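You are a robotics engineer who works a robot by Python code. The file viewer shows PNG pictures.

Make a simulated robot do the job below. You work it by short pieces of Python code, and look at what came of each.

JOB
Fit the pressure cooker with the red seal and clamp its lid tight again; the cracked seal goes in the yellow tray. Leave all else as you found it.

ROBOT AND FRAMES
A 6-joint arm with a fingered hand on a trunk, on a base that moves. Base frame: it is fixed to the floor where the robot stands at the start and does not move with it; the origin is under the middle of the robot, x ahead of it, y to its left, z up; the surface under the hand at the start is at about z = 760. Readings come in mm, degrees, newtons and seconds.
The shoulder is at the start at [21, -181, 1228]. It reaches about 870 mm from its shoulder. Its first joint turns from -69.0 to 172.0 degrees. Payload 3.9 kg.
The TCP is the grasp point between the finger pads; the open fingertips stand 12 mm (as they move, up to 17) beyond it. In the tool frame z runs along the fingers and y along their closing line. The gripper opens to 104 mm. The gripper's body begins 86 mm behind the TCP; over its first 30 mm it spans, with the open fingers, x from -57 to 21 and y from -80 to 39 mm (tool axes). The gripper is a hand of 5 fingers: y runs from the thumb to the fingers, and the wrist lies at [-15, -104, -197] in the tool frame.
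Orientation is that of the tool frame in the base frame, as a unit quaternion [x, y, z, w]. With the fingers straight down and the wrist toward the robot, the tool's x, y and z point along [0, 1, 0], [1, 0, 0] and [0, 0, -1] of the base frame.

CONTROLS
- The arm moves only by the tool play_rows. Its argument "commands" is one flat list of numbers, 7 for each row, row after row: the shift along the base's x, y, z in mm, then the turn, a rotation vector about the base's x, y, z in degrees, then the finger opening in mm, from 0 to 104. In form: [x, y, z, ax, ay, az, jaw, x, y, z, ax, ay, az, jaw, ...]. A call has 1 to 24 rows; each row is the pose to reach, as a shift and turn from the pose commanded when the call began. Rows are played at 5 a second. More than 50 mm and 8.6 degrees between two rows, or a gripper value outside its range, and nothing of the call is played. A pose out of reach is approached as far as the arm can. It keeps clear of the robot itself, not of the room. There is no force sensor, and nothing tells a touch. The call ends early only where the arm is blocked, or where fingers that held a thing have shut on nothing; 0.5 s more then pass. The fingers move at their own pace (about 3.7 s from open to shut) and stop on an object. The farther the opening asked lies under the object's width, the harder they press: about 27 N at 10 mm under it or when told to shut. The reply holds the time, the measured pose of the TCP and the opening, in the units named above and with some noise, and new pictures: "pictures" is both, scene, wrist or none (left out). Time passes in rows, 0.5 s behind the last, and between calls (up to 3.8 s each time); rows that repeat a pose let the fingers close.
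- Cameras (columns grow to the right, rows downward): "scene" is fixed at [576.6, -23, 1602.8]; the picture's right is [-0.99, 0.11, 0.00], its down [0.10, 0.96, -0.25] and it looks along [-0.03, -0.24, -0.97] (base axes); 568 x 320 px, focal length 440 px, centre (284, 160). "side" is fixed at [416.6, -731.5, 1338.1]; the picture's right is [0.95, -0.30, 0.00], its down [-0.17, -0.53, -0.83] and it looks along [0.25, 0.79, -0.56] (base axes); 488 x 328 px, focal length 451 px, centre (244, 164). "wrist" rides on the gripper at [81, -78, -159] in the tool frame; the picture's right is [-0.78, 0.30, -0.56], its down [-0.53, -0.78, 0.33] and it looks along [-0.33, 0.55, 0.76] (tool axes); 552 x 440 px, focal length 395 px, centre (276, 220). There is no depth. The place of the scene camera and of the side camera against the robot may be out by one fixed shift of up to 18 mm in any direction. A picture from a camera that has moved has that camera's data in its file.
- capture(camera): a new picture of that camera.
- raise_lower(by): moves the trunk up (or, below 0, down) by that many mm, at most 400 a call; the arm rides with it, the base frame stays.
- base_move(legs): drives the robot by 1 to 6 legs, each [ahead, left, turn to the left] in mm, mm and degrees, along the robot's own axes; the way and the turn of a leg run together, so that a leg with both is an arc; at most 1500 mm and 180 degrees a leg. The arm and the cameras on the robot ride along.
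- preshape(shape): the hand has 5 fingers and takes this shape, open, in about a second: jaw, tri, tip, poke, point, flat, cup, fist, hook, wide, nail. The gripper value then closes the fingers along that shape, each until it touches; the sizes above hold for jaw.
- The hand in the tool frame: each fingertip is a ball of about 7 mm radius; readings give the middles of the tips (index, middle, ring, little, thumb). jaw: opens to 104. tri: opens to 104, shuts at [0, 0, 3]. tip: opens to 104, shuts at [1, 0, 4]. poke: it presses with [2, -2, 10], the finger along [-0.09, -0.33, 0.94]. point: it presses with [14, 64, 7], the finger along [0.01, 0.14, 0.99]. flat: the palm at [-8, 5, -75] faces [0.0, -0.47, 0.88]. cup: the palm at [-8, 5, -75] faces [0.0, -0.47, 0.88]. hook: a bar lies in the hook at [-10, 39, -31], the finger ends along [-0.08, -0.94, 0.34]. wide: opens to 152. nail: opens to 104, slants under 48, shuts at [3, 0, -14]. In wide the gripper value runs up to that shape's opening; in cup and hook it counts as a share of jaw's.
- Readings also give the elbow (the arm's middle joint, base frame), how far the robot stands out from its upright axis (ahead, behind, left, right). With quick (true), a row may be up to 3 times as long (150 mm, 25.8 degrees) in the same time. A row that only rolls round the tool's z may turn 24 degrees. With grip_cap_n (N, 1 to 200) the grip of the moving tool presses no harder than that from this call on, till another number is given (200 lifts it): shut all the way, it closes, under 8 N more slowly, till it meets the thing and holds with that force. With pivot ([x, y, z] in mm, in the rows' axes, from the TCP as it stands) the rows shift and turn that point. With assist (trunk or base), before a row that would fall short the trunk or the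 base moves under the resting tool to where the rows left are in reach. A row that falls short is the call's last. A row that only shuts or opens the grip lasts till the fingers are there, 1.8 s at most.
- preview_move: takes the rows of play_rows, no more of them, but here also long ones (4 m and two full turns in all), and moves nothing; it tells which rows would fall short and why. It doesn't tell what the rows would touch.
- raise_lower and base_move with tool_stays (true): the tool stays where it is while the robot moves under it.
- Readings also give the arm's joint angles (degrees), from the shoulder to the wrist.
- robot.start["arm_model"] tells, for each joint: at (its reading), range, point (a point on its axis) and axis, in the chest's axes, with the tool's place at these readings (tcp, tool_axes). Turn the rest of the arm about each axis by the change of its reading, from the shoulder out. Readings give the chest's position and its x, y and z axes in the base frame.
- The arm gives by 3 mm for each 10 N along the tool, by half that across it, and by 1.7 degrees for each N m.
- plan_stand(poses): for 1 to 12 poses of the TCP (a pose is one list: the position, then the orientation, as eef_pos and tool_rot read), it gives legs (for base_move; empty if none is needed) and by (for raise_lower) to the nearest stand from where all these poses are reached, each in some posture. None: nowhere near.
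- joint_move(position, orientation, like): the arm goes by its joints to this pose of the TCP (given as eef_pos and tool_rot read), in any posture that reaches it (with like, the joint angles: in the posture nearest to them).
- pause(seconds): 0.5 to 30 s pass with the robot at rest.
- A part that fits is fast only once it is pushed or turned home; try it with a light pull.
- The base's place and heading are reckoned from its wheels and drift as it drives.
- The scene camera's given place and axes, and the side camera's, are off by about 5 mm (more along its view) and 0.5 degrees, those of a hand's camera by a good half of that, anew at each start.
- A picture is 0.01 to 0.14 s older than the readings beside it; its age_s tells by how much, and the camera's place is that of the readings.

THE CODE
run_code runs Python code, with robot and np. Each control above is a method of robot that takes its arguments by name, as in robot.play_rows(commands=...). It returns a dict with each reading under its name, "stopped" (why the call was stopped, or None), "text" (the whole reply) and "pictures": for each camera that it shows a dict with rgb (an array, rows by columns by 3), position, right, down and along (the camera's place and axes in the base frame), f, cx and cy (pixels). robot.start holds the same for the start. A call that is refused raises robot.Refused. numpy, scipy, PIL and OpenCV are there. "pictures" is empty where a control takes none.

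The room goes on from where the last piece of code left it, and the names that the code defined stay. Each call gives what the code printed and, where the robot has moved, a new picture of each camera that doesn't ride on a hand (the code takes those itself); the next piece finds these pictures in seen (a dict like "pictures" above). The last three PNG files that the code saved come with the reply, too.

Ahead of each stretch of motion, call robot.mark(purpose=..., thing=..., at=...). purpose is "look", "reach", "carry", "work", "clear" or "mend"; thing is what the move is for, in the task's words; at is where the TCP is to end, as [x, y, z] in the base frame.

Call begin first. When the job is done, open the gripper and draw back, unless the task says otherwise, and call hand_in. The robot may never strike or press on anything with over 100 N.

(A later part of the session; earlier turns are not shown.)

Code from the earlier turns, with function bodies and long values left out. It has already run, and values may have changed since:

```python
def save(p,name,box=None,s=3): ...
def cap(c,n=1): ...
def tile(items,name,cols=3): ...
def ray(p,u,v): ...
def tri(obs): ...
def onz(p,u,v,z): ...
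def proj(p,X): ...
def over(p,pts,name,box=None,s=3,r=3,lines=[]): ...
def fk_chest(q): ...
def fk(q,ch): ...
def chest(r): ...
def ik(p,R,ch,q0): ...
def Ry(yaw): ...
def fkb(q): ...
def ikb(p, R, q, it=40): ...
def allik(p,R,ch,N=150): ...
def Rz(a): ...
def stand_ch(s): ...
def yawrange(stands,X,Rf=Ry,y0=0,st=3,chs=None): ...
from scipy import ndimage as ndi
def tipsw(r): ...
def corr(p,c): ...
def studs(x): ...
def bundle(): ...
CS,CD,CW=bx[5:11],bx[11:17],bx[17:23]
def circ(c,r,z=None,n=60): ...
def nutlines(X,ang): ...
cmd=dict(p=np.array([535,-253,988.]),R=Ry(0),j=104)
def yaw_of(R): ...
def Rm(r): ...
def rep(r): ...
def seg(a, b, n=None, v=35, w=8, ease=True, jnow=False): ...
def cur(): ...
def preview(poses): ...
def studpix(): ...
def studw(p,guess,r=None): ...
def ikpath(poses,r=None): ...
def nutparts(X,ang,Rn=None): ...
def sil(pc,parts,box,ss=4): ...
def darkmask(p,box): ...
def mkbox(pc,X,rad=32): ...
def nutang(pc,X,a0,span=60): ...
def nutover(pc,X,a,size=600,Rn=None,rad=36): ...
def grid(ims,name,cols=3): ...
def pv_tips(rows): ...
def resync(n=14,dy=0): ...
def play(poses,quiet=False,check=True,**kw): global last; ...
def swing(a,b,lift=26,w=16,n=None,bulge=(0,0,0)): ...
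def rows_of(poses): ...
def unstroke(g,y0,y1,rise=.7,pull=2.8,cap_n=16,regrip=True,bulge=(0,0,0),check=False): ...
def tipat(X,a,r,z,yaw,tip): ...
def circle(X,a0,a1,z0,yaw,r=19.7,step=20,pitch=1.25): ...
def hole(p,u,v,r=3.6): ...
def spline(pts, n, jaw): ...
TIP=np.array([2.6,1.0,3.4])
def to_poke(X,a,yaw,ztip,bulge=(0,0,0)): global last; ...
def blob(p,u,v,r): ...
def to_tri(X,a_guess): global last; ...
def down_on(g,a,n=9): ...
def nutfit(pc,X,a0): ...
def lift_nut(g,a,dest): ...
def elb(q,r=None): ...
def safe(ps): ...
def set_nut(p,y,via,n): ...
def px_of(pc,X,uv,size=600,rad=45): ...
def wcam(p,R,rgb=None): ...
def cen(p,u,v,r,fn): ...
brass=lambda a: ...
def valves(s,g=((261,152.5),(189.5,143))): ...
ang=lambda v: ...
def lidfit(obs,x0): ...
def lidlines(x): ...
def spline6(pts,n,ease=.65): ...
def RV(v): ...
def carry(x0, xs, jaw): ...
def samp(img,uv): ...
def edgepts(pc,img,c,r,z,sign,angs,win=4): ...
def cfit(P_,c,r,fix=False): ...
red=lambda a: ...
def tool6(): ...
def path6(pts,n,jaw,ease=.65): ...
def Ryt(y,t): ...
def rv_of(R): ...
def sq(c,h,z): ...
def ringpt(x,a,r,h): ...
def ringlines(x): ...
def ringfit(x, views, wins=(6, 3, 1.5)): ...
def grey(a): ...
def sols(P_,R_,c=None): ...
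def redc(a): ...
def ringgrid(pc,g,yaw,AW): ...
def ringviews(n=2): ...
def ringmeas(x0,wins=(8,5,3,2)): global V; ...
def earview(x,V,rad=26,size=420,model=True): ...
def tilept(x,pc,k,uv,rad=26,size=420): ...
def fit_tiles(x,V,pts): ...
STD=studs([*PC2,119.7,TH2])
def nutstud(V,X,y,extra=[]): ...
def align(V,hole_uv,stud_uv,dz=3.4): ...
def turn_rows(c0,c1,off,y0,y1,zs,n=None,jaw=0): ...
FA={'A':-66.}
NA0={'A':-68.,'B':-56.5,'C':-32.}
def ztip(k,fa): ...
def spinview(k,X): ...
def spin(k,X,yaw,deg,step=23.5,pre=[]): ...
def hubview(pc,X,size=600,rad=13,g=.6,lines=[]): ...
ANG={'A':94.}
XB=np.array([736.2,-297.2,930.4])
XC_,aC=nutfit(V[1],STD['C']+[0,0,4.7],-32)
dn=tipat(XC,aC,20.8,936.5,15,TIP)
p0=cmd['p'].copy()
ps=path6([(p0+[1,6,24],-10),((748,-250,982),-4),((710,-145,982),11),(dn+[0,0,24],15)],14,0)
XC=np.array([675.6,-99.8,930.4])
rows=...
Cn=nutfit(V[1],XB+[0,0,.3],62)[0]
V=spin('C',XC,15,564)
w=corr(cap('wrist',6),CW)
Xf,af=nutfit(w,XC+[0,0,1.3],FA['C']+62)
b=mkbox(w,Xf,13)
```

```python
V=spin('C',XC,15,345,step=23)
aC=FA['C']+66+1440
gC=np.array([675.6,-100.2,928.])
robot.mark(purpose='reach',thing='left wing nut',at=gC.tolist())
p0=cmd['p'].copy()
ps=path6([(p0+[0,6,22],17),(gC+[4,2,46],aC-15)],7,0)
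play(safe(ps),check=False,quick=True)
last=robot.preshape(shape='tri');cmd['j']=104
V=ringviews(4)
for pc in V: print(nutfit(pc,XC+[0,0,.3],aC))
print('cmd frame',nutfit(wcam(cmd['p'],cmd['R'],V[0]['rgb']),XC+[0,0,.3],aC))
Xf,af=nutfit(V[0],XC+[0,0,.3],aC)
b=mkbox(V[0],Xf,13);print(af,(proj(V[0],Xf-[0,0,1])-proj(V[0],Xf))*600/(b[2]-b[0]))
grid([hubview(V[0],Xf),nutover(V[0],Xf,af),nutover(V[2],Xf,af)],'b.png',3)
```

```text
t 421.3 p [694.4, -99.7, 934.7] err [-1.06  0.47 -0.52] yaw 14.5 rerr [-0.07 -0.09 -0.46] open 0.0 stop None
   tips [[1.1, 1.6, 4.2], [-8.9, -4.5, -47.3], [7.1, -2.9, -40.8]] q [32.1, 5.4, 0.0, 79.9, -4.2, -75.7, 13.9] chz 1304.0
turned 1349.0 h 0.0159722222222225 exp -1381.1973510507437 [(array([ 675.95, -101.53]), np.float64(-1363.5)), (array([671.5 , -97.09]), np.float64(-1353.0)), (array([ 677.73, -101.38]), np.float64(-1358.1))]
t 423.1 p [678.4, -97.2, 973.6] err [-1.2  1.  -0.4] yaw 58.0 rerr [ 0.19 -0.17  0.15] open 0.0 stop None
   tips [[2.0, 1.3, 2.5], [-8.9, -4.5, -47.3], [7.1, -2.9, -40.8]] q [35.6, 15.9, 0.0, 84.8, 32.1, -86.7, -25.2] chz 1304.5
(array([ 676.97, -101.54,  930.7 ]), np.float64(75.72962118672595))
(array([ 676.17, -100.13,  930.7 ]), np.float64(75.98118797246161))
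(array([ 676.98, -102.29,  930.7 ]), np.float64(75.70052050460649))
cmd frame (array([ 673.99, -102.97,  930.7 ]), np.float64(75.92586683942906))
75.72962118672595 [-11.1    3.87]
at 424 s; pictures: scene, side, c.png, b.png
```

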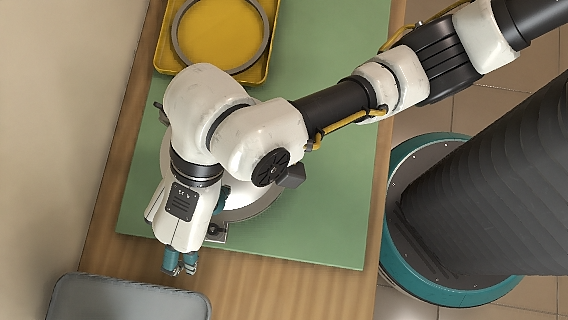

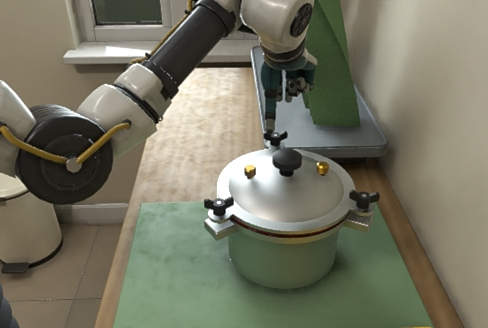

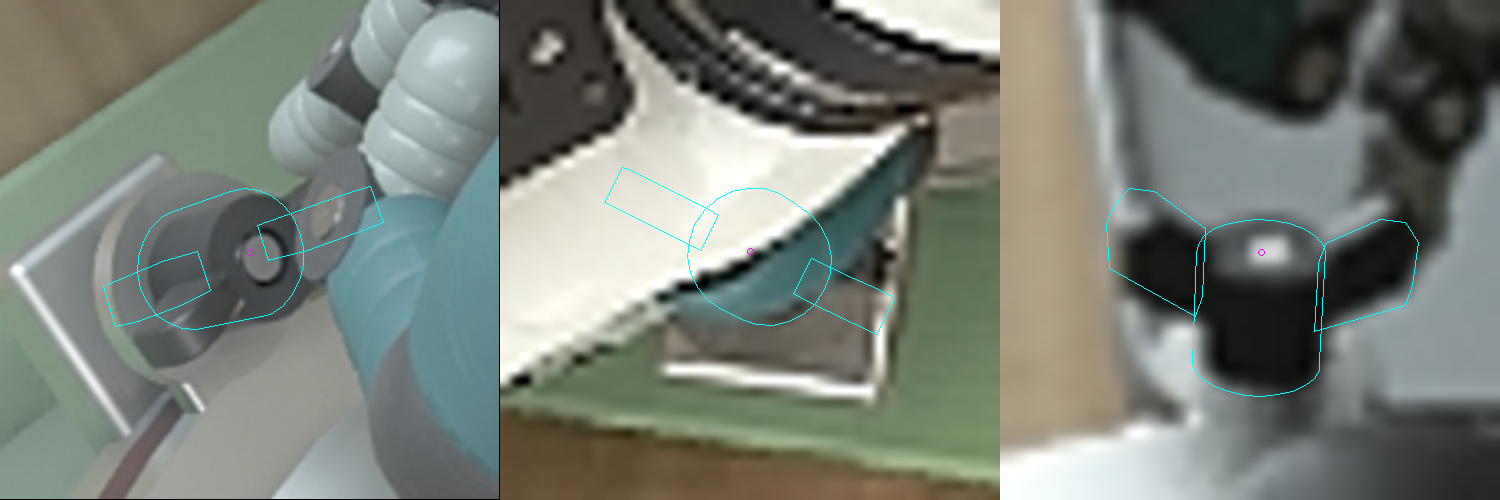

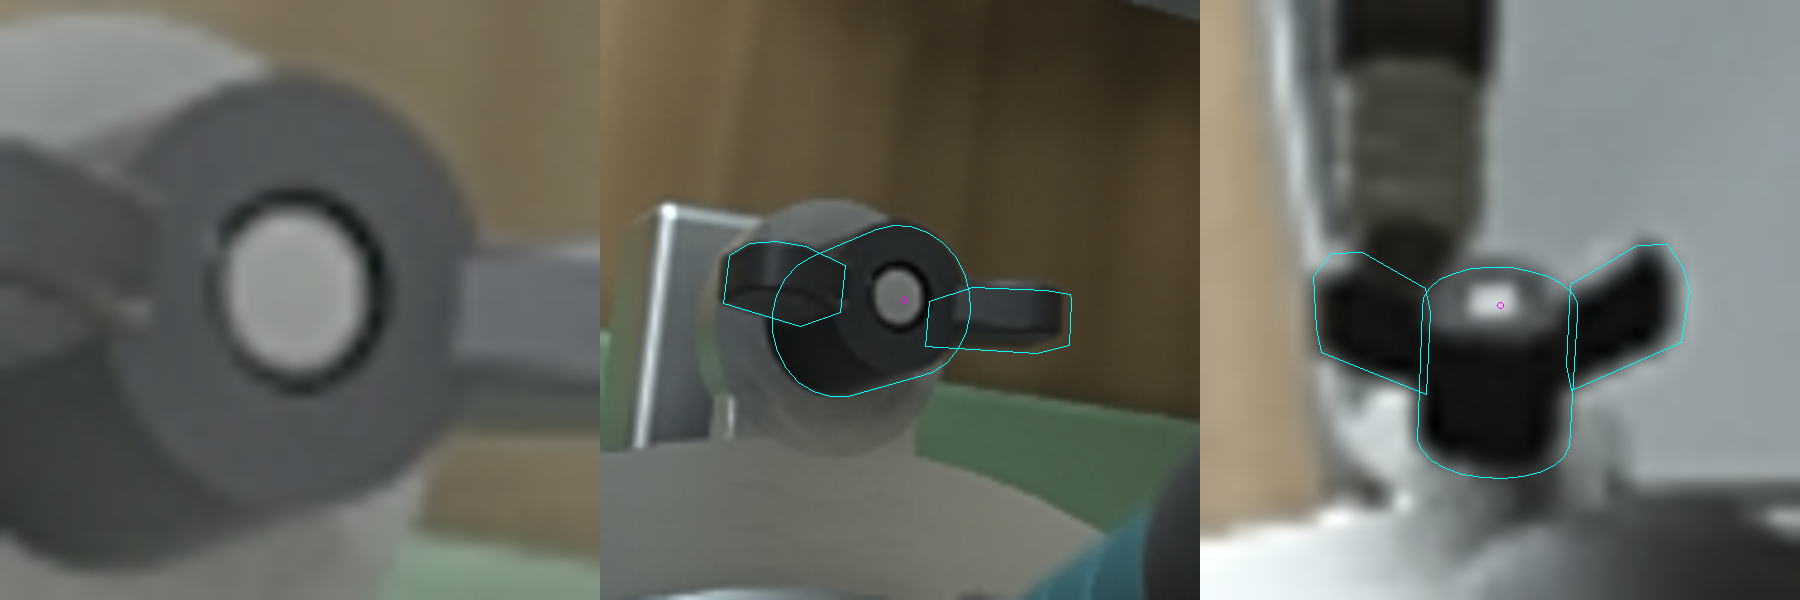

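```python
ANG['C']=76.
POS={'A':np.array([535.7,-251.4,930.6]),'B':np.array([736.8,-297.7,930.6]),'C':np.array([676.2,-100.1,930.6])}
def potcheck(s,skip):
    out={}
    for k in POS:
        if k==skip: continue
        X,a=nutfit(s,POS[k],ANG[k]);out[k]=((X-POS[k])[:2].round(1),round(a,1))
    return out
def gripview(k,a_guess):
    V=ringviews(3);y=yaw_of(cmd['R'])
    pc=wcam(cmd['p'],cmd['R'],(255*(V[0]['rgb']/255.)**.5).astype(np.uint8))
    print('pot scene',potcheck(V[1],k),'side',potcheck(V[2],k))
    return V,over(pc,[],None,(215,240,325,335),5.5)
gC=np.array([675.2,-101.2,928.])
down_on(gC,77)
V,i0=gripview('C',76)
print('cmd frame',nutfit(wcam(cmd['p'],cmd['R'],V[0]['rgb']),POS['C'],76))
grid([i0],'c.png',3)
```

```text
t 427.6 p [674.8, -100.8, 927.8] err [-0.4  0.4 -0.2] yaw 76.9 rerr [ 0.23 -0.03 -0.09] open 31.1 stop None
   tips [[8.1, 22.2, 4.3], [-9.1, 21.2, 3.7], [0.1, -23.7, 3.2]] q [37.8, 17.8, 0.0, 72.8, 43.6, -86.5, -47.7] chz 1304.5
pot scene {'A': (array([7.9, 4.3]), np.float64(69.0)), 'B': (array([1.8, 3.8]), np.float64(31.1))} side {'A': (array([-0.6, -1.3]), np.float64(83.8)), 'B': (array([-0.8, -2.7]), np.float64(57.8))}
cmd frame (array([674.56, -98.02, 930.6 ]), np.float64(90.49719930592764))
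at 428 s; pictures: scene, side, c.png
```

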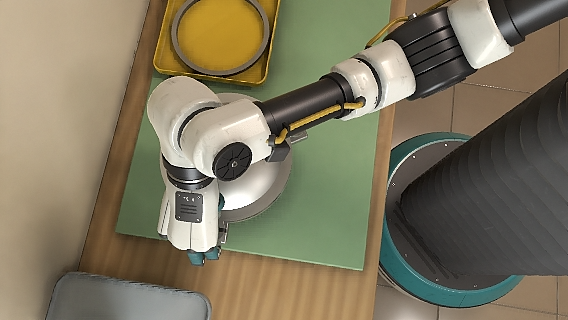

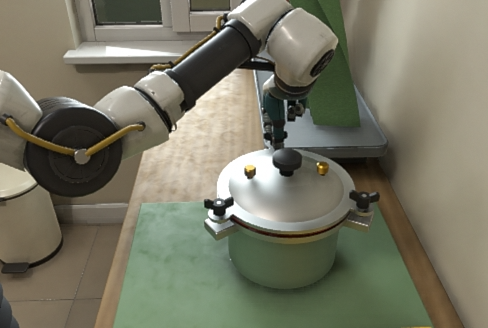

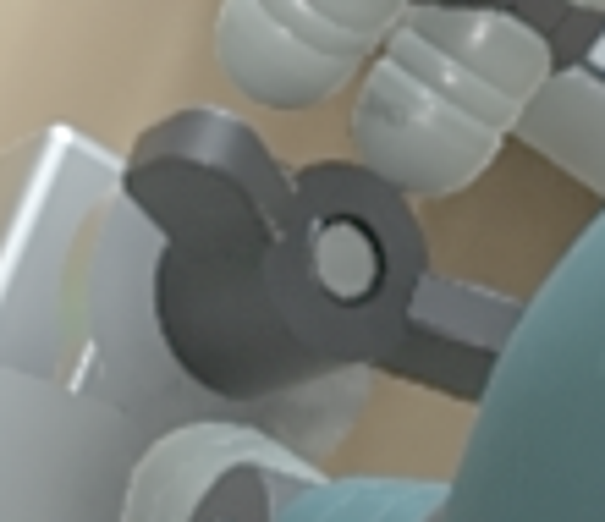

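```python
robot.mark(purpose='work',thing='left wing nut',at=gC.tolist())
play([(cmd['p'],cmd['R'],0)],grip_cap_n=19)
V,i1=gripview('C',76)
play(safe(seg(cur(),(gC+[0,0,-.2],2,0))),check=False)
V,i2=gripview('C',2)
grid([i0,i1,i2],'c.png',3)
```

```text
t 429.1 p [674.1, -100.8, 926.2] err [-1.1  0.4 -1.8] yaw 76.9 rerr [ 0.24  0.09 -0.09] open 9.0 stop None
   tips [[8.7, 9.7, 3.4], [-9.3, 9.9, 4.0], [0.1, -14.0, 2.6]] q [37.7, 17.8, 0.0, 72.9, 43.6, -86.4, -47.8] chz 1304.5
pot scene {'A': (array([6.2, 4.5]), np.float64(69.3)), 'B': (array([1.8, 3.8]), np.float64(31.1))} side {'A': (array([-0.6, -1. ]), np.float64(81.6)), 'B': (array([-0.8, -2.8]), np.float64(59.3))}
t 431.8 p [674.6, -99.8, 927.5] err [-0.6  1.4 -0.3] yaw 1.5 rerr [ 0.33 -0.48 -0.54] open 8.2 stop None
   tips [[9.5, 10.4, 3.4], [-9.3, 9.9, 4.0], [-0.1, -13.1, 3.1]] q [29.0, 1.4, 0.0, 82.1, -15.8, -77.2, 27.4] chz 1304.9
pot scene {'A': (array([-0.1,  0.1]), np.float64(81.2)), 'B': (array([ 0.2, -0.8]), np.float64(62.2))} side {'A': (array([-0.6, -1.1]), np.float64(81.3)), 'B': (array([-0.9, -2.9]), np.float64(58.5))}
at 432 s; pictures: scene, side, c.png
```

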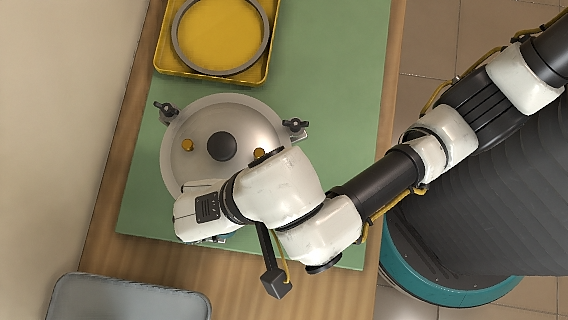

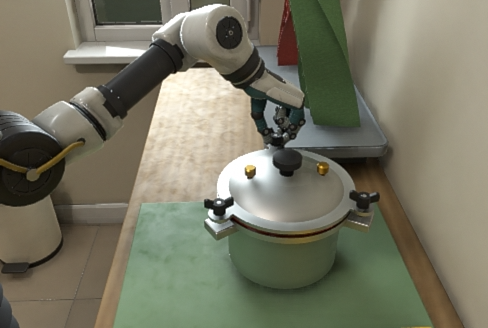

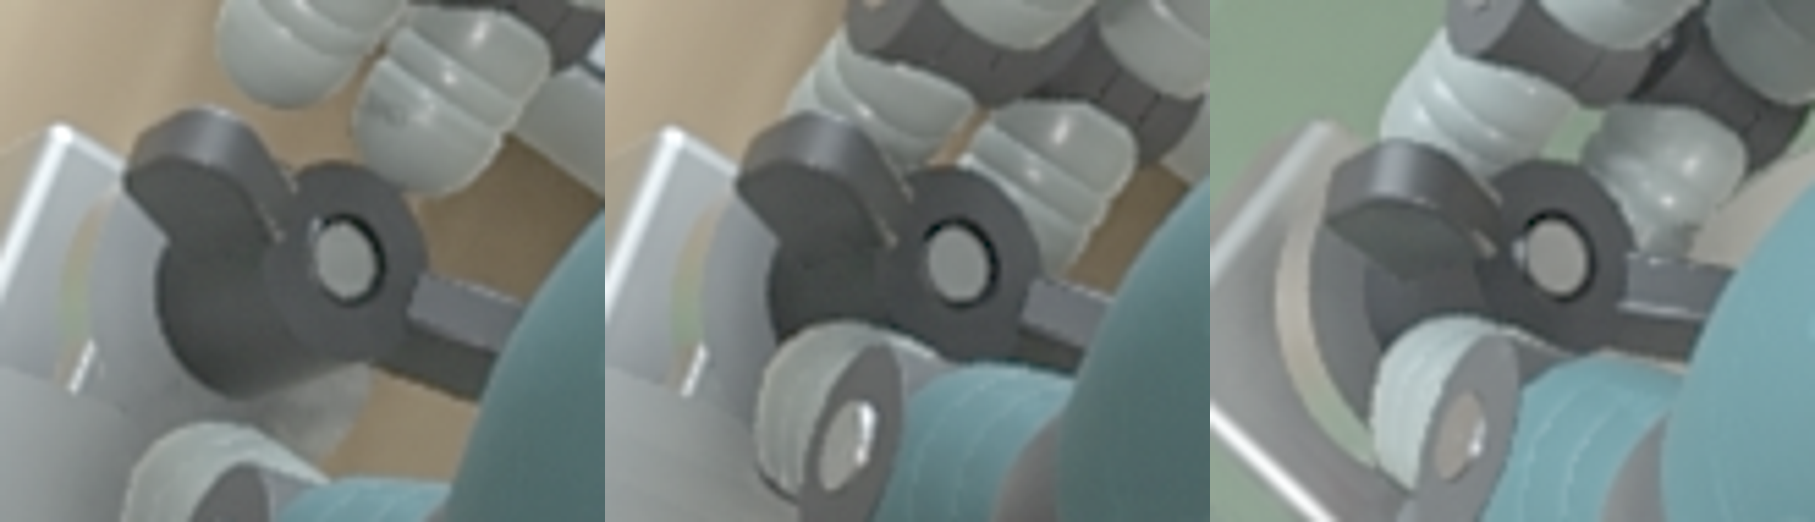

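```python
def gripview(k,a_guess=None):
    V=ringviews(3);y=yaw_of(cmd['R'])
    pc=wcam(cmd['p'],cmd['R'],(255*(V[0]['rgb']/255.)**.5).astype(np.uint8))
    print('pot scene',potcheck(V[1],k),'side',potcheck(V[2],k))
    # stud top = bright disc with dark ring
    g=V[0]['rgb'].astype(float).mean(2);yy,xx=np.mgrid[-13:14,-13:14];rr=np.hypot(xx/.9,yy/1.08)
    ker=(rr<5.5)/np.sum(rr<5.5)-((rr>7)&(rr<11))/np.sum((rr>7)&(rr<11))
    sc_=ndi.convolve(np.log(g+8),ker)[272:304,262:296];v,u=np.unravel_index(sc_.argmax(),sc_.shape)
    X=onz(pc,u+262.5,v+272.5,cmd['p'][2]+2.8)
    print('stud px',u+262.5,v+272.5,'rel tool',cmd['R'].T@(X-cmd['p']),'rel base',X-cmd['p'])
    L=[np.array([(-2.75,21.3,3),(-2.75,26,3)])@Rz(y+l).T+X for l in (0,10,20,30,40)]
    return V,over(pc,[X],None,(215,240,325,335),5.5,lines=L)
V,i2=gripview('C')
play(safe(seg(cur(),(gC+[0,0,-.3],-38,0))),check=False)
V,i3=gripview('C')
grid([i2,i3],'c.png',3)
```

```text
pot scene {'A': (array([-0.4,  0.2]), np.float64(81.5)), 'B': (array([ 0.3, -0.8]), np.float64(62.6))} side {'A': (array([-0.9, -0.7]), np.float64(80.5)), 'B': (array([-0.9, -2.9]), np.float64(58.5))}
stud px 277.5 287.5 rel tool [ 1.11 -0.7  -2.8 ] rel base [-0.73  1.09  2.8 ]
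t 433.5 p [675.6, -100.1, 927.0] err [ 0.4  1.1 -0.7] yaw -38.4 rerr [-0.16 -0.72 -0.41] open 7.5 stop None
   tips [[9.5, 10.4, 3.4], [-9.3, 9.9, 4.0], [-0.4, -12.9, 2.8]] q [37.3, -4.5, 0.0, 64.5, -38.8, -87.3, 67.9] chz 1304.5
pot scene {'A': (array([-0.1,  0.1]), np.float64(81.2)), 'B': (array([ 0.3, -0.9]), np.float64(62.5))} side {'A': (array([-0.7, -1.2]), np.float64(81.7)), 'B': (array([-0.7, -3.2]), np.float64(57.9))}
stud px 277.5 287.5 rel tool [ 1.11 -0.7  -2.8 ] rel base [0.14 1.3  2.8 ]
at 434 s; pictures: scene, side, c.png
```

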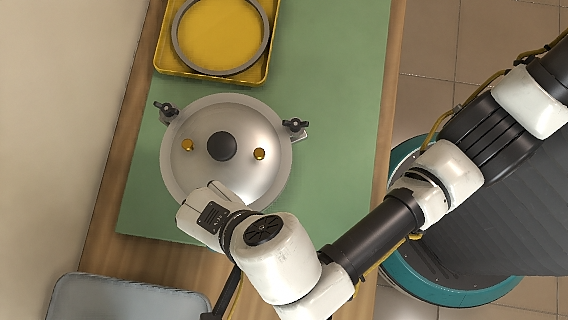

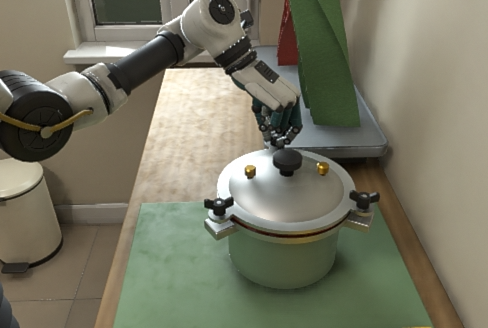

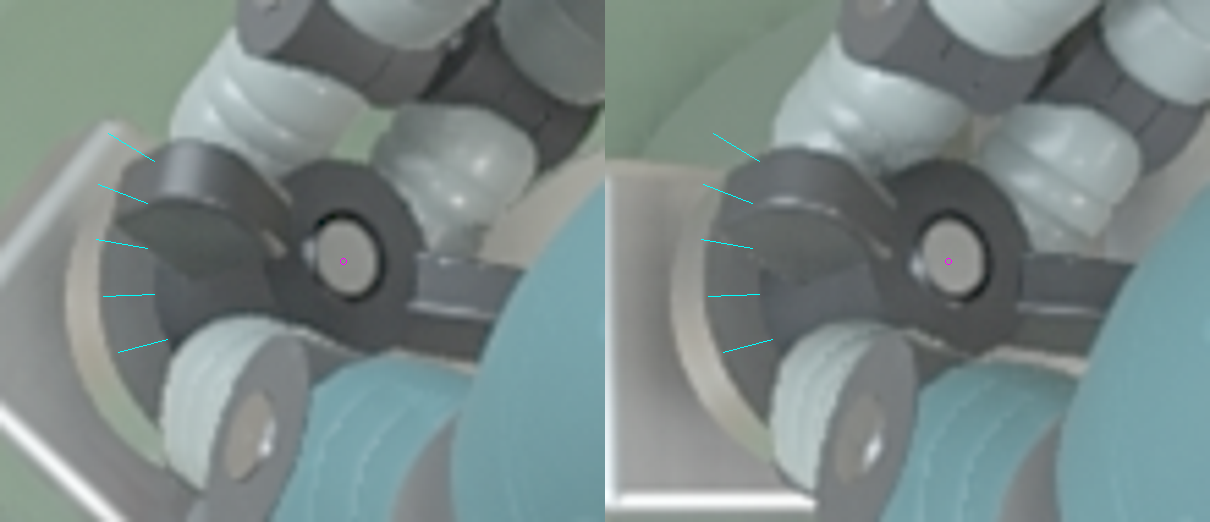

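```python
for uv in [(302,123),(359,126)]: print(onz(V[2],*uv,800))
for y in (-38,-60,-78): print(y,wcam(gC,Ry(y))['position'],gC+Ry(y)@[-15,-104,-197])
print(ikpath(seg(cur(),(gC,-78,0))))
tile([(V[2],(150,0,420,200),4)],'a.png',1)
tile([(V[0],(0,0,552,440),1.5)],'b.png',1)
```

```text
[843.02 143.23 800.  ]
[967.62  89.03 800.  ]
-38 [ 661.92   14.66 1086.9 ] [ 584.01  -48.99 1125.  ]
-60 [ 706.29   11.19 1086.9 ] [ 610.21  -18.63 1125.  ]
-78 [ 739.5    -3.91 1086.9 ] [ 638.9    -2.59 1125.  ]
[[ -42.     38.38   -4.15   62.82  -38.59  -89.21   70.96    0.  ]
 [ -50.     41.12   -4.49   57.7   -40.    -92.23   79.12    0.  ]
 [ -58.     44.22   -4.64   52.    -40.42  -95.2    87.38    0.  ]
 [ -66.     47.73   -4.61   45.58  -39.85  -97.91   95.84    0.  ]
 [ -74.     51.8    -4.44   38.12  -38.28 -100.05  104.61    0.  ]
 [ -78.     54.14   -4.3    33.79  -37.12 -100.77  109.17    0.  ]]
at 434 s; pictures: a.png, b.png
```

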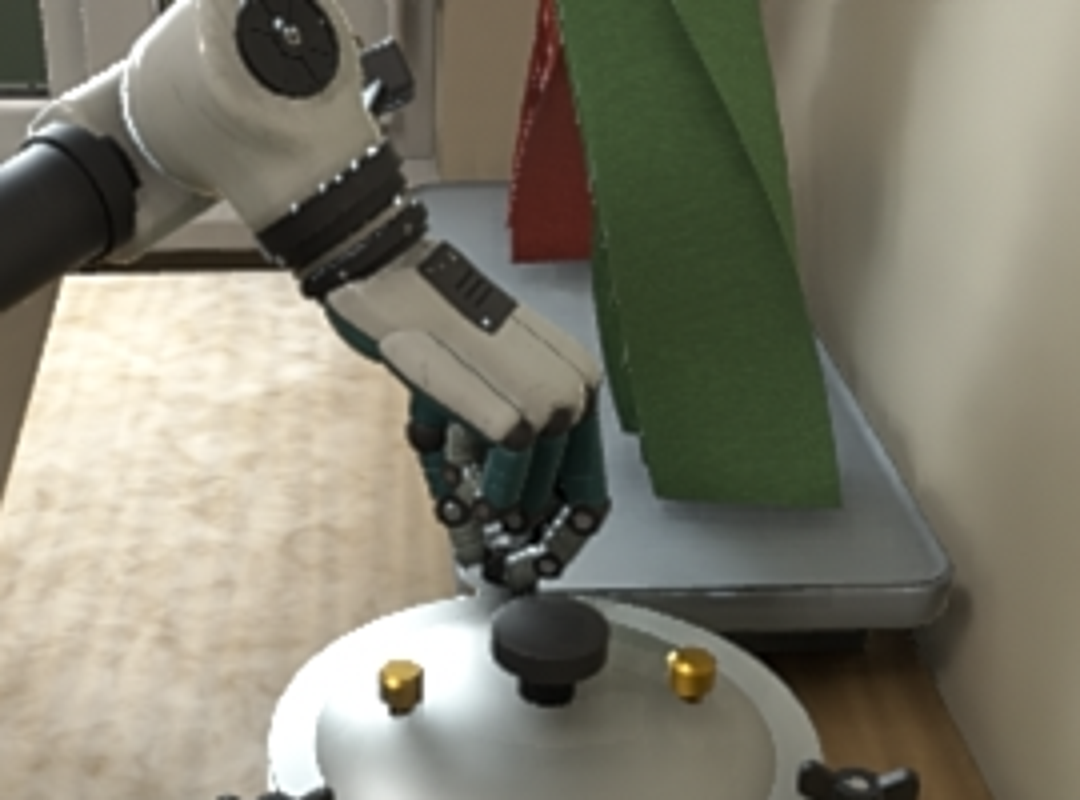

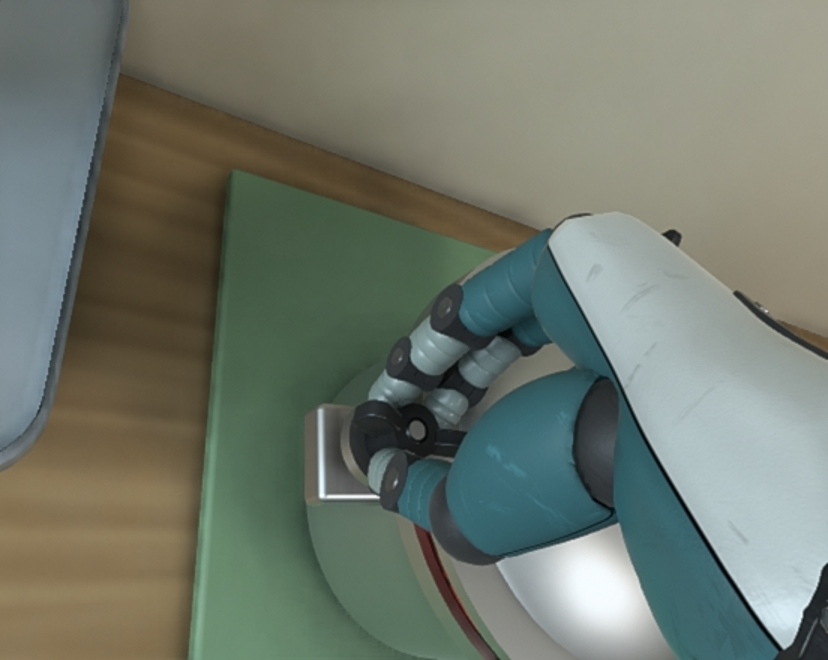

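```python
play(safe(seg(cur(),(gC+[0,.3,-.4],-78,0))))
V,i4=gripview('C')
grid([i2,i3,i4],'c.png',3)
```

```text
t 435.1 p [677.7, -100.6, 927.4] err [ 2.5  0.3 -0.2] yaw -78.1 rerr [-0.42 -0.39 -0.07] open 7.3 stop None
   tips [[8.3, 9.0, 4.5], [-8.3, 12.3, 4.4], [-2.3, -12.8, 2.9]] q [55.0, -4.7, 0.0, 31.9, -37.9, -100.3, 110.4] chz 1304.6
pot scene {'A': (array([0. , 0.1]), np.float64(81.2)), 'B': (array([ 0.1, -0.7]), np.float64(62.3))} side {'A': (array([-0.4, -1.4]), np.float64(82.2)), 'B': (array([-0.5, -3.3]), np.float64(57.7))}
stud px 277.5 288.5 rel tool [ 0.94 -1.16 -2.8 ] rel base [0.68 1.33 2.8 ]
at 435 s; pictures: scene, side, c.png
```

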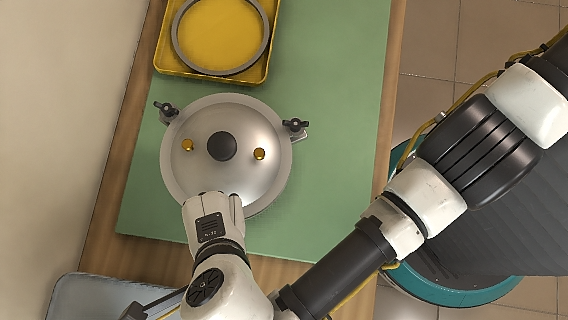

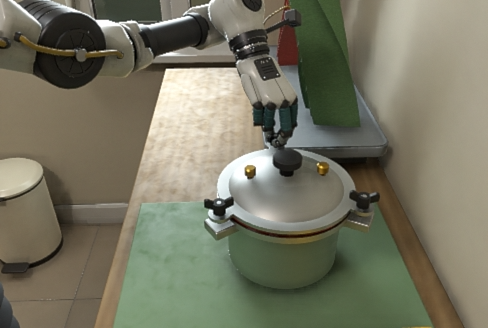

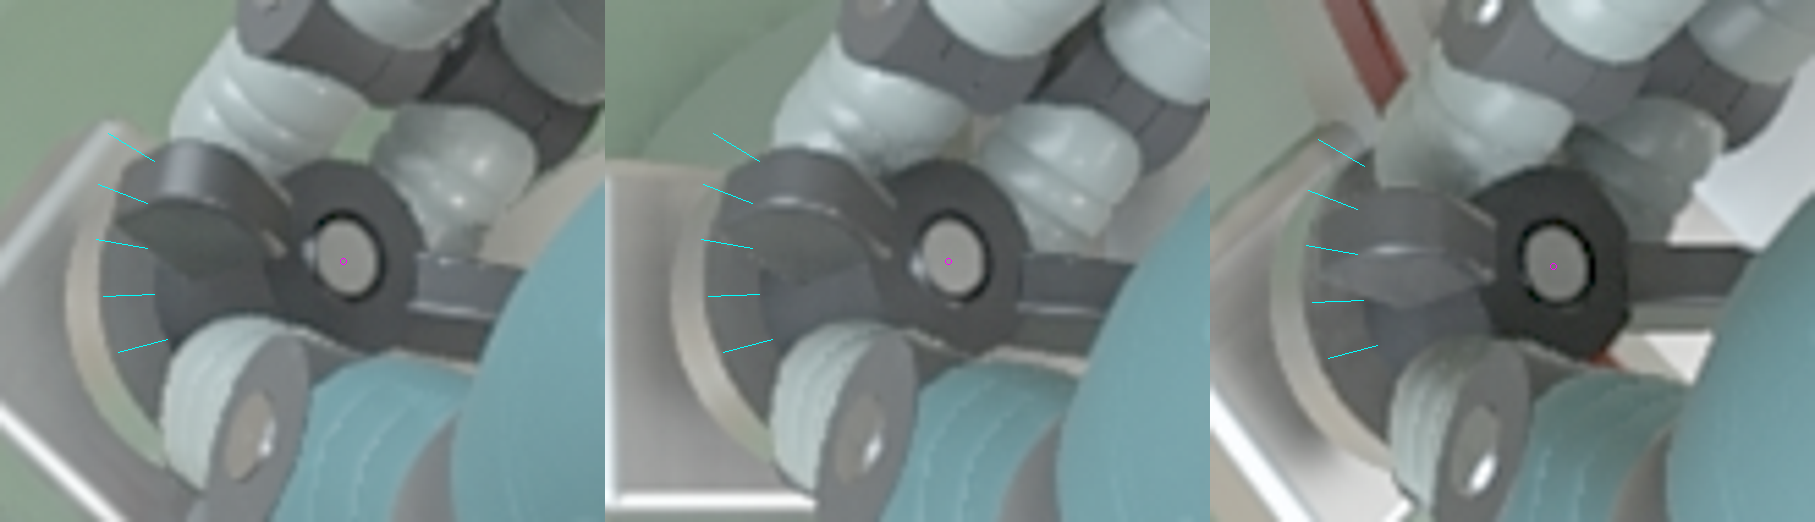

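```python
ANG['C']=-57.
def go_nut(k,g,y,name,lift=45,bulge=(0,0,0),w=14):
    robot.mark(purpose='reach',thing=name,at=np.array(g).tolist())
    ps=safe(swing((cmd['p'],yaw_of(cmd['R']),30),(g+[0,0,22],y,30),lift=lift-22,bulge=bulge,w=w))
    play([(cmd['p'],cmd['R'],30)],quiet=True)
    wv=cap('wrist',2)
    ps=ps[:-1]+[(g+[0,0,h],Ry(y),30) for h in (20,11,4,0)]
    play(safe(ps),quick=True)
    return wv
gB=np.array([734.6,-297.4,928.])
wv=go_nut('B',gB,60,'far wing nut',bulge=(12,4,0))
V,i0=gripview('B')
wv=corr(wv,CW);X_,a_=nutfit(wv,POS['C'],-57);print(X_,a_)
grid([i0,nutover(wv,X_,a_)],'c.png',3)
```

```text
t 440.7 p [735.2, -296.5, 926.7] err [ 0.6  0.9 -1.3] yaw 59.5 rerr [ 0.25  0.05 -0.49] open 30.3 stop None
   tips [[9.3, 22.4, 3.7], [-8.5, 23.1, 4.2], [0.5, -23.3, 3.0]] q [34.9, 39.5, 0.0, 63.3, 59.1, -76.6, -46.5] chz 1305.5
pot scene {'A': (array([0., 0.]), np.float64(81.0)), 'C': (array([ 0.6, -0.4]), np.float64(-58.8))} side {'A': (array([-0.5, -1.9]), np.float64(81.8)), 'C': (array([ 2. , 22.6]), np.float64(-111.3))}
stud px 278.5 289.5 rel tool [ 0.25 -1.34 -2.8 ] rel base [-0.88 -1.03  2.8 ]
[ 680.2  -100.18  930.6 ] -63.04969374574894
at 441 s; pictures: scene, side, c.png
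```

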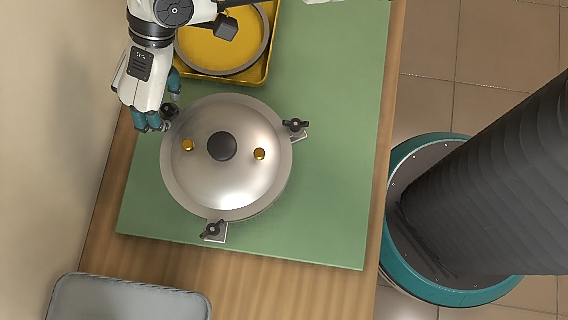

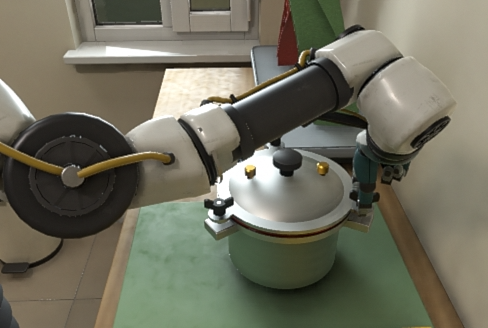

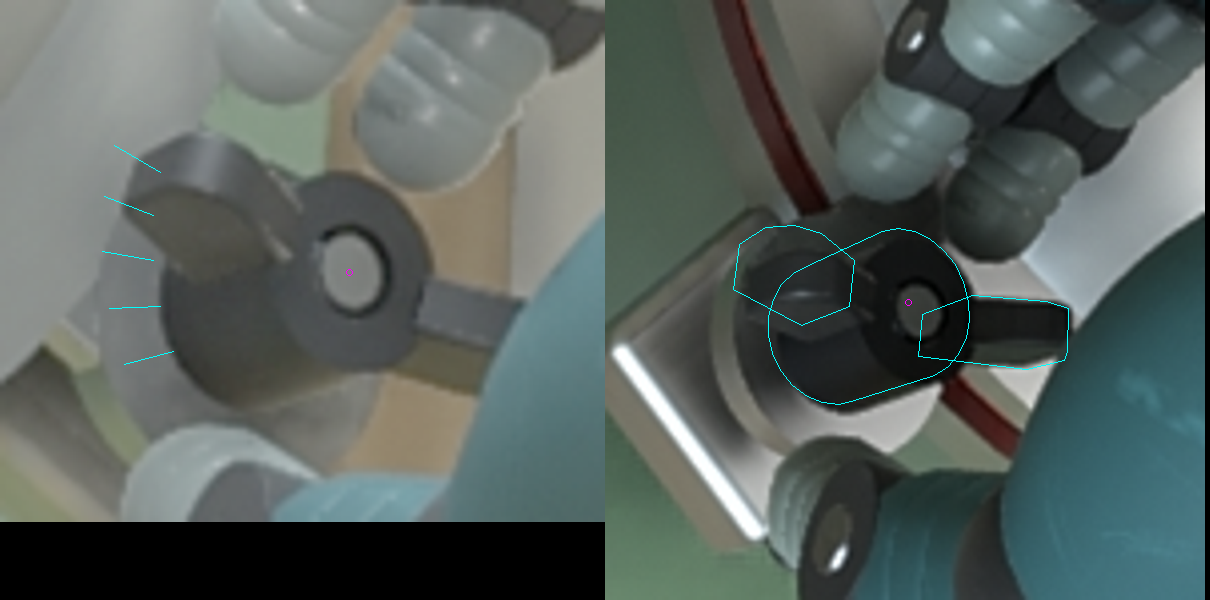

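```python
ANG['C']=-58.8
print([onz(V[1],*uv,770) for uv in [(150,2),(62,275)]])
robot.mark(purpose='work',thing='far wing nut',at=gB.tolist())
play([(cmd['p'],cmd['R'],0)],grip_cap_n=19)
V,i1=gripview('B')
play(safe(seg(cur(),(np.array([736,-297.8,927.7]),-87,0))))
V,i2=gripview('B')
grid([i0,i1,i2],'c.png',3)
```

```text
[array([ 800.64, -608.1 ,  770.  ]), array([975.44, -64.55, 770.  ])]
t 442.4 p [734.6, -297.0, 926.1] err [ 0.   0.4 -1.9] yaw 59.6 rerr [ 0.17  0.19 -0.38] open 9.2 stop None
   tips [[8.9, 7.9, 4.8], [-8.8, 11.1, 4.3], [1.7, -14.1, 2.8]] q [34.8, 39.5, 0.0, 63.4, 59.1, -76.6, -46.5] chz 1305.5
pot scene {'A': (array([0. , 0.1]), np.float64(81.3)), 'C': (array([ 0.6, -0.6]), np.float64(-58.6))} side {'A': (array([-0.7, -1.5]), np.float64(80.8)), 'C': (array([-0.9, 17.3]), np.float64(-104.4))}
stud px 279.5 290.5 rel tool [-0.44 -1.52 -2.8 ] rel base [-0.37 -1.54  2.8 ]
t 447.0 p [734.4, -299.6, 925.7] err [-1.6 -1.8 -2. ] yaw -87.5 rerr [-0.58  0.1  -0.48] open 4.5 stop None
   tips [[10.7, 8.6, 3.9], [-4.8, 11.2, 5.2], [1.6, -14.6, 3.3]] q [55.1, 14.8, 0.0, 29.3, -27.8, -94.8, 104.8] chz 1303.8
pot scene {'A': (array([ 11.1, -14.9]), np.float64(85.9)), 'C': (array([ 1.1, -1.7]), np.float64(-58.4))} side {'A': (array([ 0.1, -2.7]), np.float64(82.0)), 'C': (array([ 0.7, -3.4]), np.float64(-54.6))}
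stud px 272.5 286.5 rel tool [ 3.85 -1.63 -2.8 ] rel base [3.76 1.83 2.8 ]
at 447 s; pictures: scene, side, c.png
```

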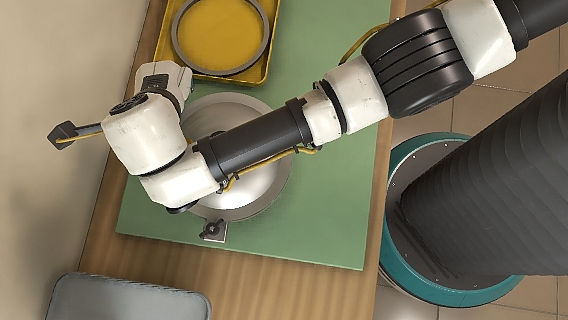

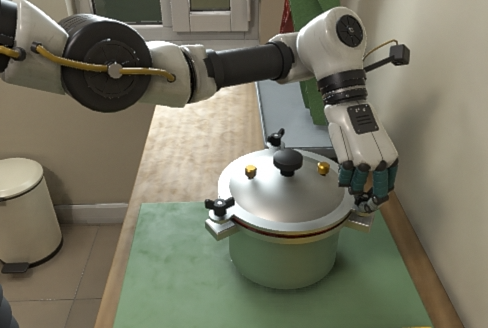

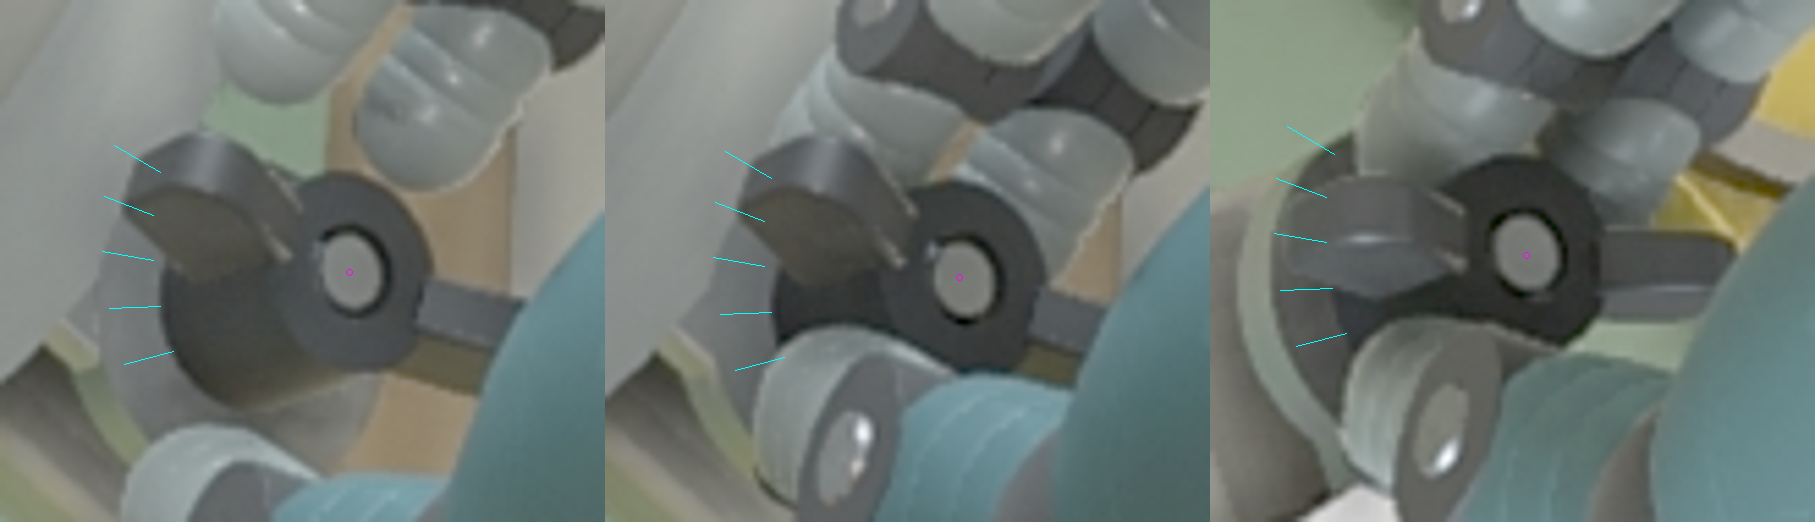

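```python
ANG['B']=-66.
gA=np.array([534.2,-252.0,928.5])
p0=cmd['p'].copy()
ps=path6([(p0+[1,0,30],-86),((690,-295,980),-35),((610,-270,980),35),((552,-243,966),74),(gA+[2,1,20],80),(gA,80)],21,30,ease=.55)
print(np.c_[[p for p,_,_ in ps],ikpath(ps)])
safe(ps)
robot.mark(purpose='reach',thing='near wing nut',at=gA.tolist())
play([(cmd['p'],cmd['R'],30)],quiet=True)
play(ps,quick=True)
V,i0=gripview('A')
grid([i0],'c.png',3)
```

```text
[[ 736.83 -297.8   948.76  -86.57   55.49   15.51   32.6   -27.22  -97.1   101.85    0.  ]
 [ 736.82 -297.79  959.93  -85.37   54.67   15.74   36.17  -27.24  -98.84   99.53    0.  ]
 [ 734.53 -297.69  965.43  -82.     51.98   15.99   42.17  -26.99  -99.98   95.45    0.  ]
 [ 729.21 -297.45  970.54  -75.7    47.5    16.47   51.31  -26.23 -100.77   88.73    0.  ]
 [ 720.79 -297.03  974.82  -66.48   41.89   17.34   62.15  -24.33 -100.59   79.9     0.  ]
 [ 709.87 -296.42  977.93  -55.05   35.82   18.86   73.3   -20.58  -99.36   70.09    0.  ]
 [ 697.83 -295.63  979.66  -42.8    29.9    21.19   83.38  -14.78  -97.43   60.81    0.  ]
 [ 686.6  -294.63  980.    -31.66   24.79   24.09   91.23   -8.01  -95.23   53.5     0.  ]
 [ 675.32 -292.62  980.    -20.81   20.     27.66   97.81   -0.29  -92.64   47.31    0.  ]
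 [ 663.39 -289.46  980.     -9.71   15.24   32.14  103.49    8.48  -89.28   41.78    0.  ]
 [ 650.91 -285.37  980.      1.46   10.53   37.52  108.14   17.92  -84.85   36.72    0.  ]
 [ 637.99 -280.65  980.     12.56    5.94   43.6   111.69   27.57  -79.26   31.64    0.  ]
 [ 624.79 -275.6   980.     23.41    1.66   50.    114.17   37.07  -72.85   25.97    0.  ]
 [ 611.49 -270.55  980.     33.86   -2.1    56.2   115.76   46.3   -66.37   19.25    0.  ]
 [ 598.69 -263.96  979.39   43.8    -4.33   60.57  116.53   54.84  -61.77   10.72    0.  ]
 [ 586.49 -255.54  977.31   53.08   -4.47   61.98  116.66   62.15  -60.61    0.74    0.  ]
 [ 574.21 -248.3   973.96   61.52   -3.98   62.14  116.53   68.3   -61.3    -8.86    0.  ]
 [ 561.68 -243.98  969.68   68.98   -3.91   62.4   116.43   73.54  -62.24  -17.23    0.  ]
 [ 548.41 -243.96  963.87   75.61   -5.     63.68  116.44   78.53  -62.15  -24.62    0.  ]
 [ 535.78 -251.21  946.27   80.     -8.31   65.06  115.87   81.91  -59.79  -31.05    0.  ]
 [ 534.2  -252.    928.5    80.     -8.31   61.31  114.46   79.45  -61.15  -32.94    0.  ]]
t 454.2 p [533.0, -253.1, 928.2] err [-1.2 -1.1 -0.3] yaw 79.9 rerr [ 0.24  0.09 -0.1 ] open 29.2 stop None
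   tips [[8.7, 21.7, 3.7], [-8.6, 23.3, 3.5], [0.2, -23.0, 3.4]] q [-8.4, 61.1, 0.0, 115.2, 78.7, -61.2, -32.0] chz 1305.3
pot scene {'B': (array([ 0.4, -0.6]), np.float64(-67.8)), 'C': (array([ 0.9, -0.7]), np.float64(-58.9))} side {'B': (array([ 0.6, -2.5]), np.float64(-65.9)), 'C': (array([ 0.2, -3.5]), np.float64(-56.6))}
stud px 278.5 288.5 rel tool [ 0.42 -0.88 -2.8 ] rel base [-0.56 -0.79  2.8 ]
at 454 s; pictures: scene, side, c.png
```

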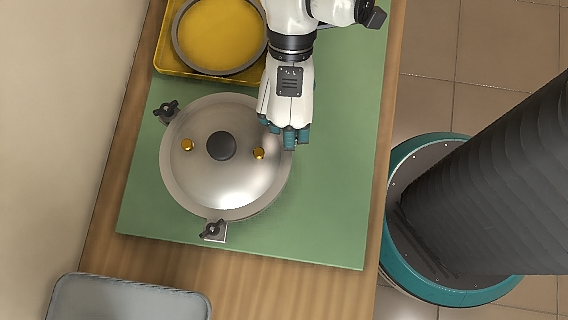

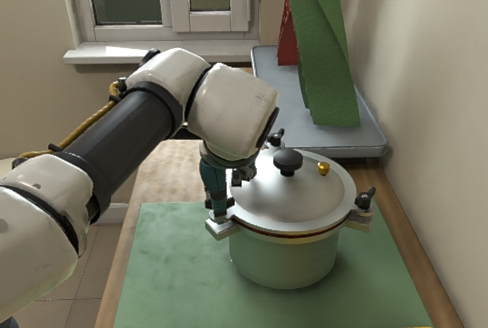

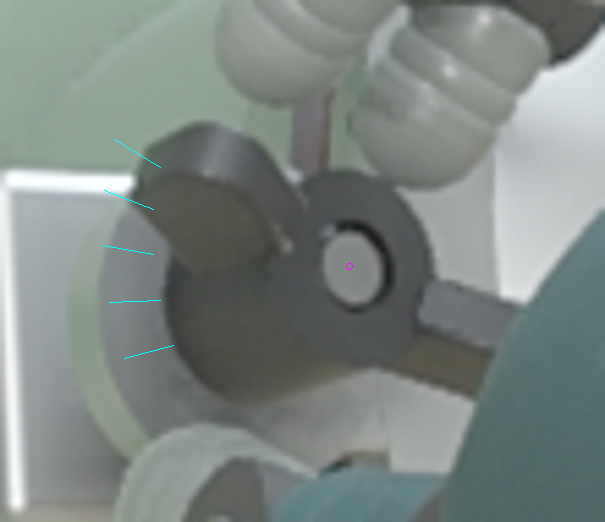

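```python
ANG['B']=-67.8
robot.mark(purpose='work',thing='near wing nut',at=gA.tolist())
play([(cmd['p'],cmd['R'],0)],grip_cap_n=19)
play(safe(seg(cur(),(np.array([535.2,-252.2,928.]),-60,0))))
V,i2=gripview('A')
grid([i0,i2],'c.png',3)
```

```text
t 455.7 p [533.2, -253.2, 928.3] err [-1.  -1.2 -0.2] yaw 79.9 rerr [ 0.35  0.08 -0.1 ] open 8.7 stop None
   tips [[8.5, 9.0, 3.9], [-8.2, 13.2, 4.0], [0.8, -12.3, 2.9]] q [-8.4, 61.1, 0.0, 115.1, 78.8, -61.1, -32.1] chz 1305.3
t 459.9 p [537.9, -250.7, 928.0] err [2.7 1.5 0. ] yaw -60.3 rerr [-0.41 -0.23 -0.34] open 7.9 stop None
   tips [[8.5, 9.0, 3.9], [-8.2, 14.4, 4.2], [-0.2, -11.5, 1.5]] q [11.7, 2.5, 0.0, 104.1, -37.8, -110.5, 74.8] chz 1304.6
pot scene {'B': (array([ 2.2, -0.8]), np.float64(-66.0)), 'C': (array([ 0. , -1.6]), np.float64(-57.2))} side {'B': (array([ 1.6, -2.3]), np.float64(-65.1)), 'C': (array([-1.2, -4.2]), np.float64(-55.7))}
stud px 280.5 286.5 rel tool [-0.28  0.62 -2.8 ] rel base [ 0.06 -0.68  2.8 ]
at 460 s; pictures: scene, side, c.png
```

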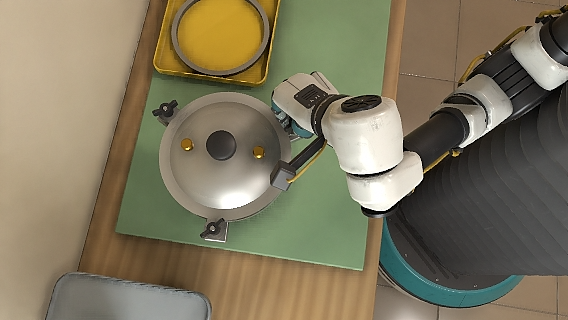

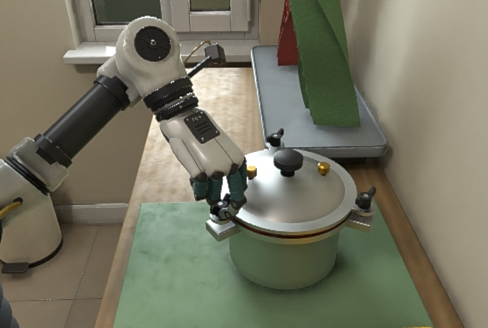

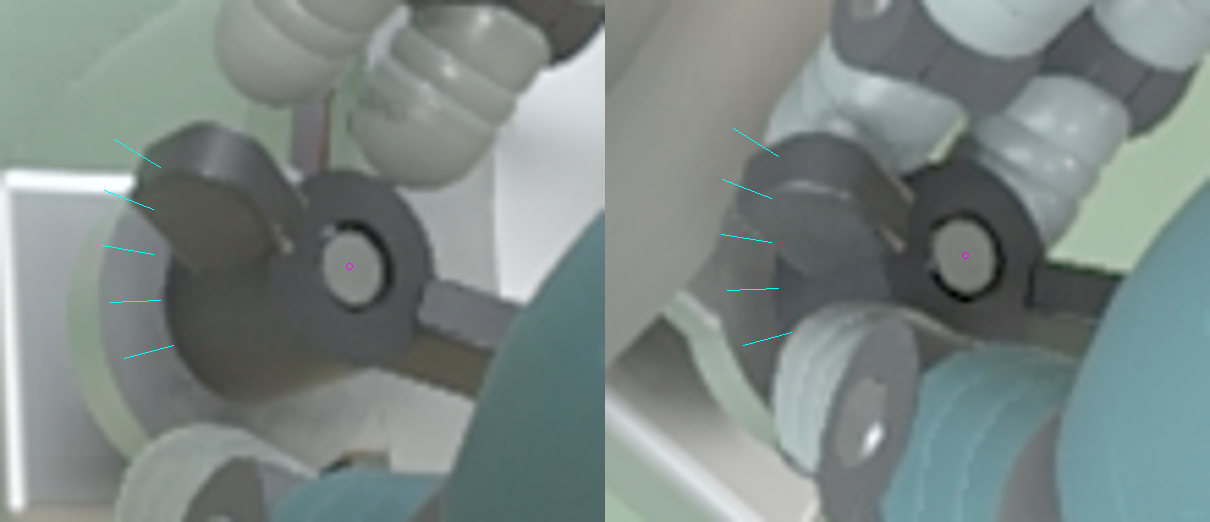

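```python
def repose(s,ks):
    P0_=np.array([POS[k][:2] for k in ks]);fit=[nutfit(s,POS[k],ANG[k]) for k in ks];P1_=np.array([f[0][:2] for f in fit])
    a=np.arctan2(*(P1_[1]-P1_[0])[::-1])-np.arctan2(*(P0_[1]-P0_[0])[::-1]);M=Rz(np.degrees(a))[:2,:2]
    for k in POS: POS[k]=np.r_[M@(POS[k][:2]-P0_.mean(0))+P1_.mean(0),930.4];ANG[k]+=np.degrees(a)
    for k,f in zip(ks,fit): ANG[k]=f[1]
    print('rot',np.degrees(a),POS,ANG)
ANG['A']=-52.
robot.mark(purpose='reach',thing='near wing nut',at=[537,-253,928])
play([(cmd['p'],cmd['R'],30)])
V=ringviews(3);repose(V[1],'BC')
gA=POS['A']+[-1.3,-1.3,-2.4]
ps=safe(swing(cur(),(gA,116,30),bulge=(13,13,0),w=14))
play(ps,quick=True)
V,i0=gripview('A')
grid([i0],'c.png',3)
```

```text
t 461.3 p [535.0, -251.3, 927.7] err [-0.2  0.9 -0.3] yaw -60.1 rerr [-0.14  0.08 -0.09] open 32.1 stop None
   tips [[9.5, 21.8, 3.8], [-7.7, 22.4, 4.1], [0.0, -23.1, 2.9]] q [11.6, 2.6, 0.0, 104.2, -37.4, -110.7, 74.7] chz 1305.1
rot 0.6510107078823756 {'A': array([ 537.44, -254.58,  930.4 ]), 'B': array([ 739.05, -298.59,  930.4 ]), 'C': array([ 676.21, -101.7 ,  930.4 ])} {'A': np.float64(-51.34898929211762), 'B': np.float64(-66.45907365525188), 'C': np.float64(-57.29951520916913)}
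t 465.6 p [536.3, -254.9, 926.9] err [ 0.16  0.98 -1.1 ] yaw 116.0 rerr [0.22 0.05 0.02] open 32.0 stop None
   tips [[9.5, 21.8, 3.8], [-7.7, 22.4, 4.1], [0.0, -23.1, 2.9]] q [11.0, 47.2, 0.0, 100.1, 85.5, -96.7, -70.3] chz 1303.9
pot scene {'B': (array([-0.1,  0.3]), np.float64(-66.1)), 'C': (array([0.2, 0.2]), np.float64(-57.2))} side {'B': (array([-0.3, -0.9]), np.float64(-65.8)), 'C': (array([-35.9, -18.6]), np.float64(10.6))}
stud px 276.5 287.5 rel tool [ 1.63 -0.98 -2.8 ] rel base [-1.03 -1.59  2.8 ]
at 466 s; pictures: scene, side, c.png
```

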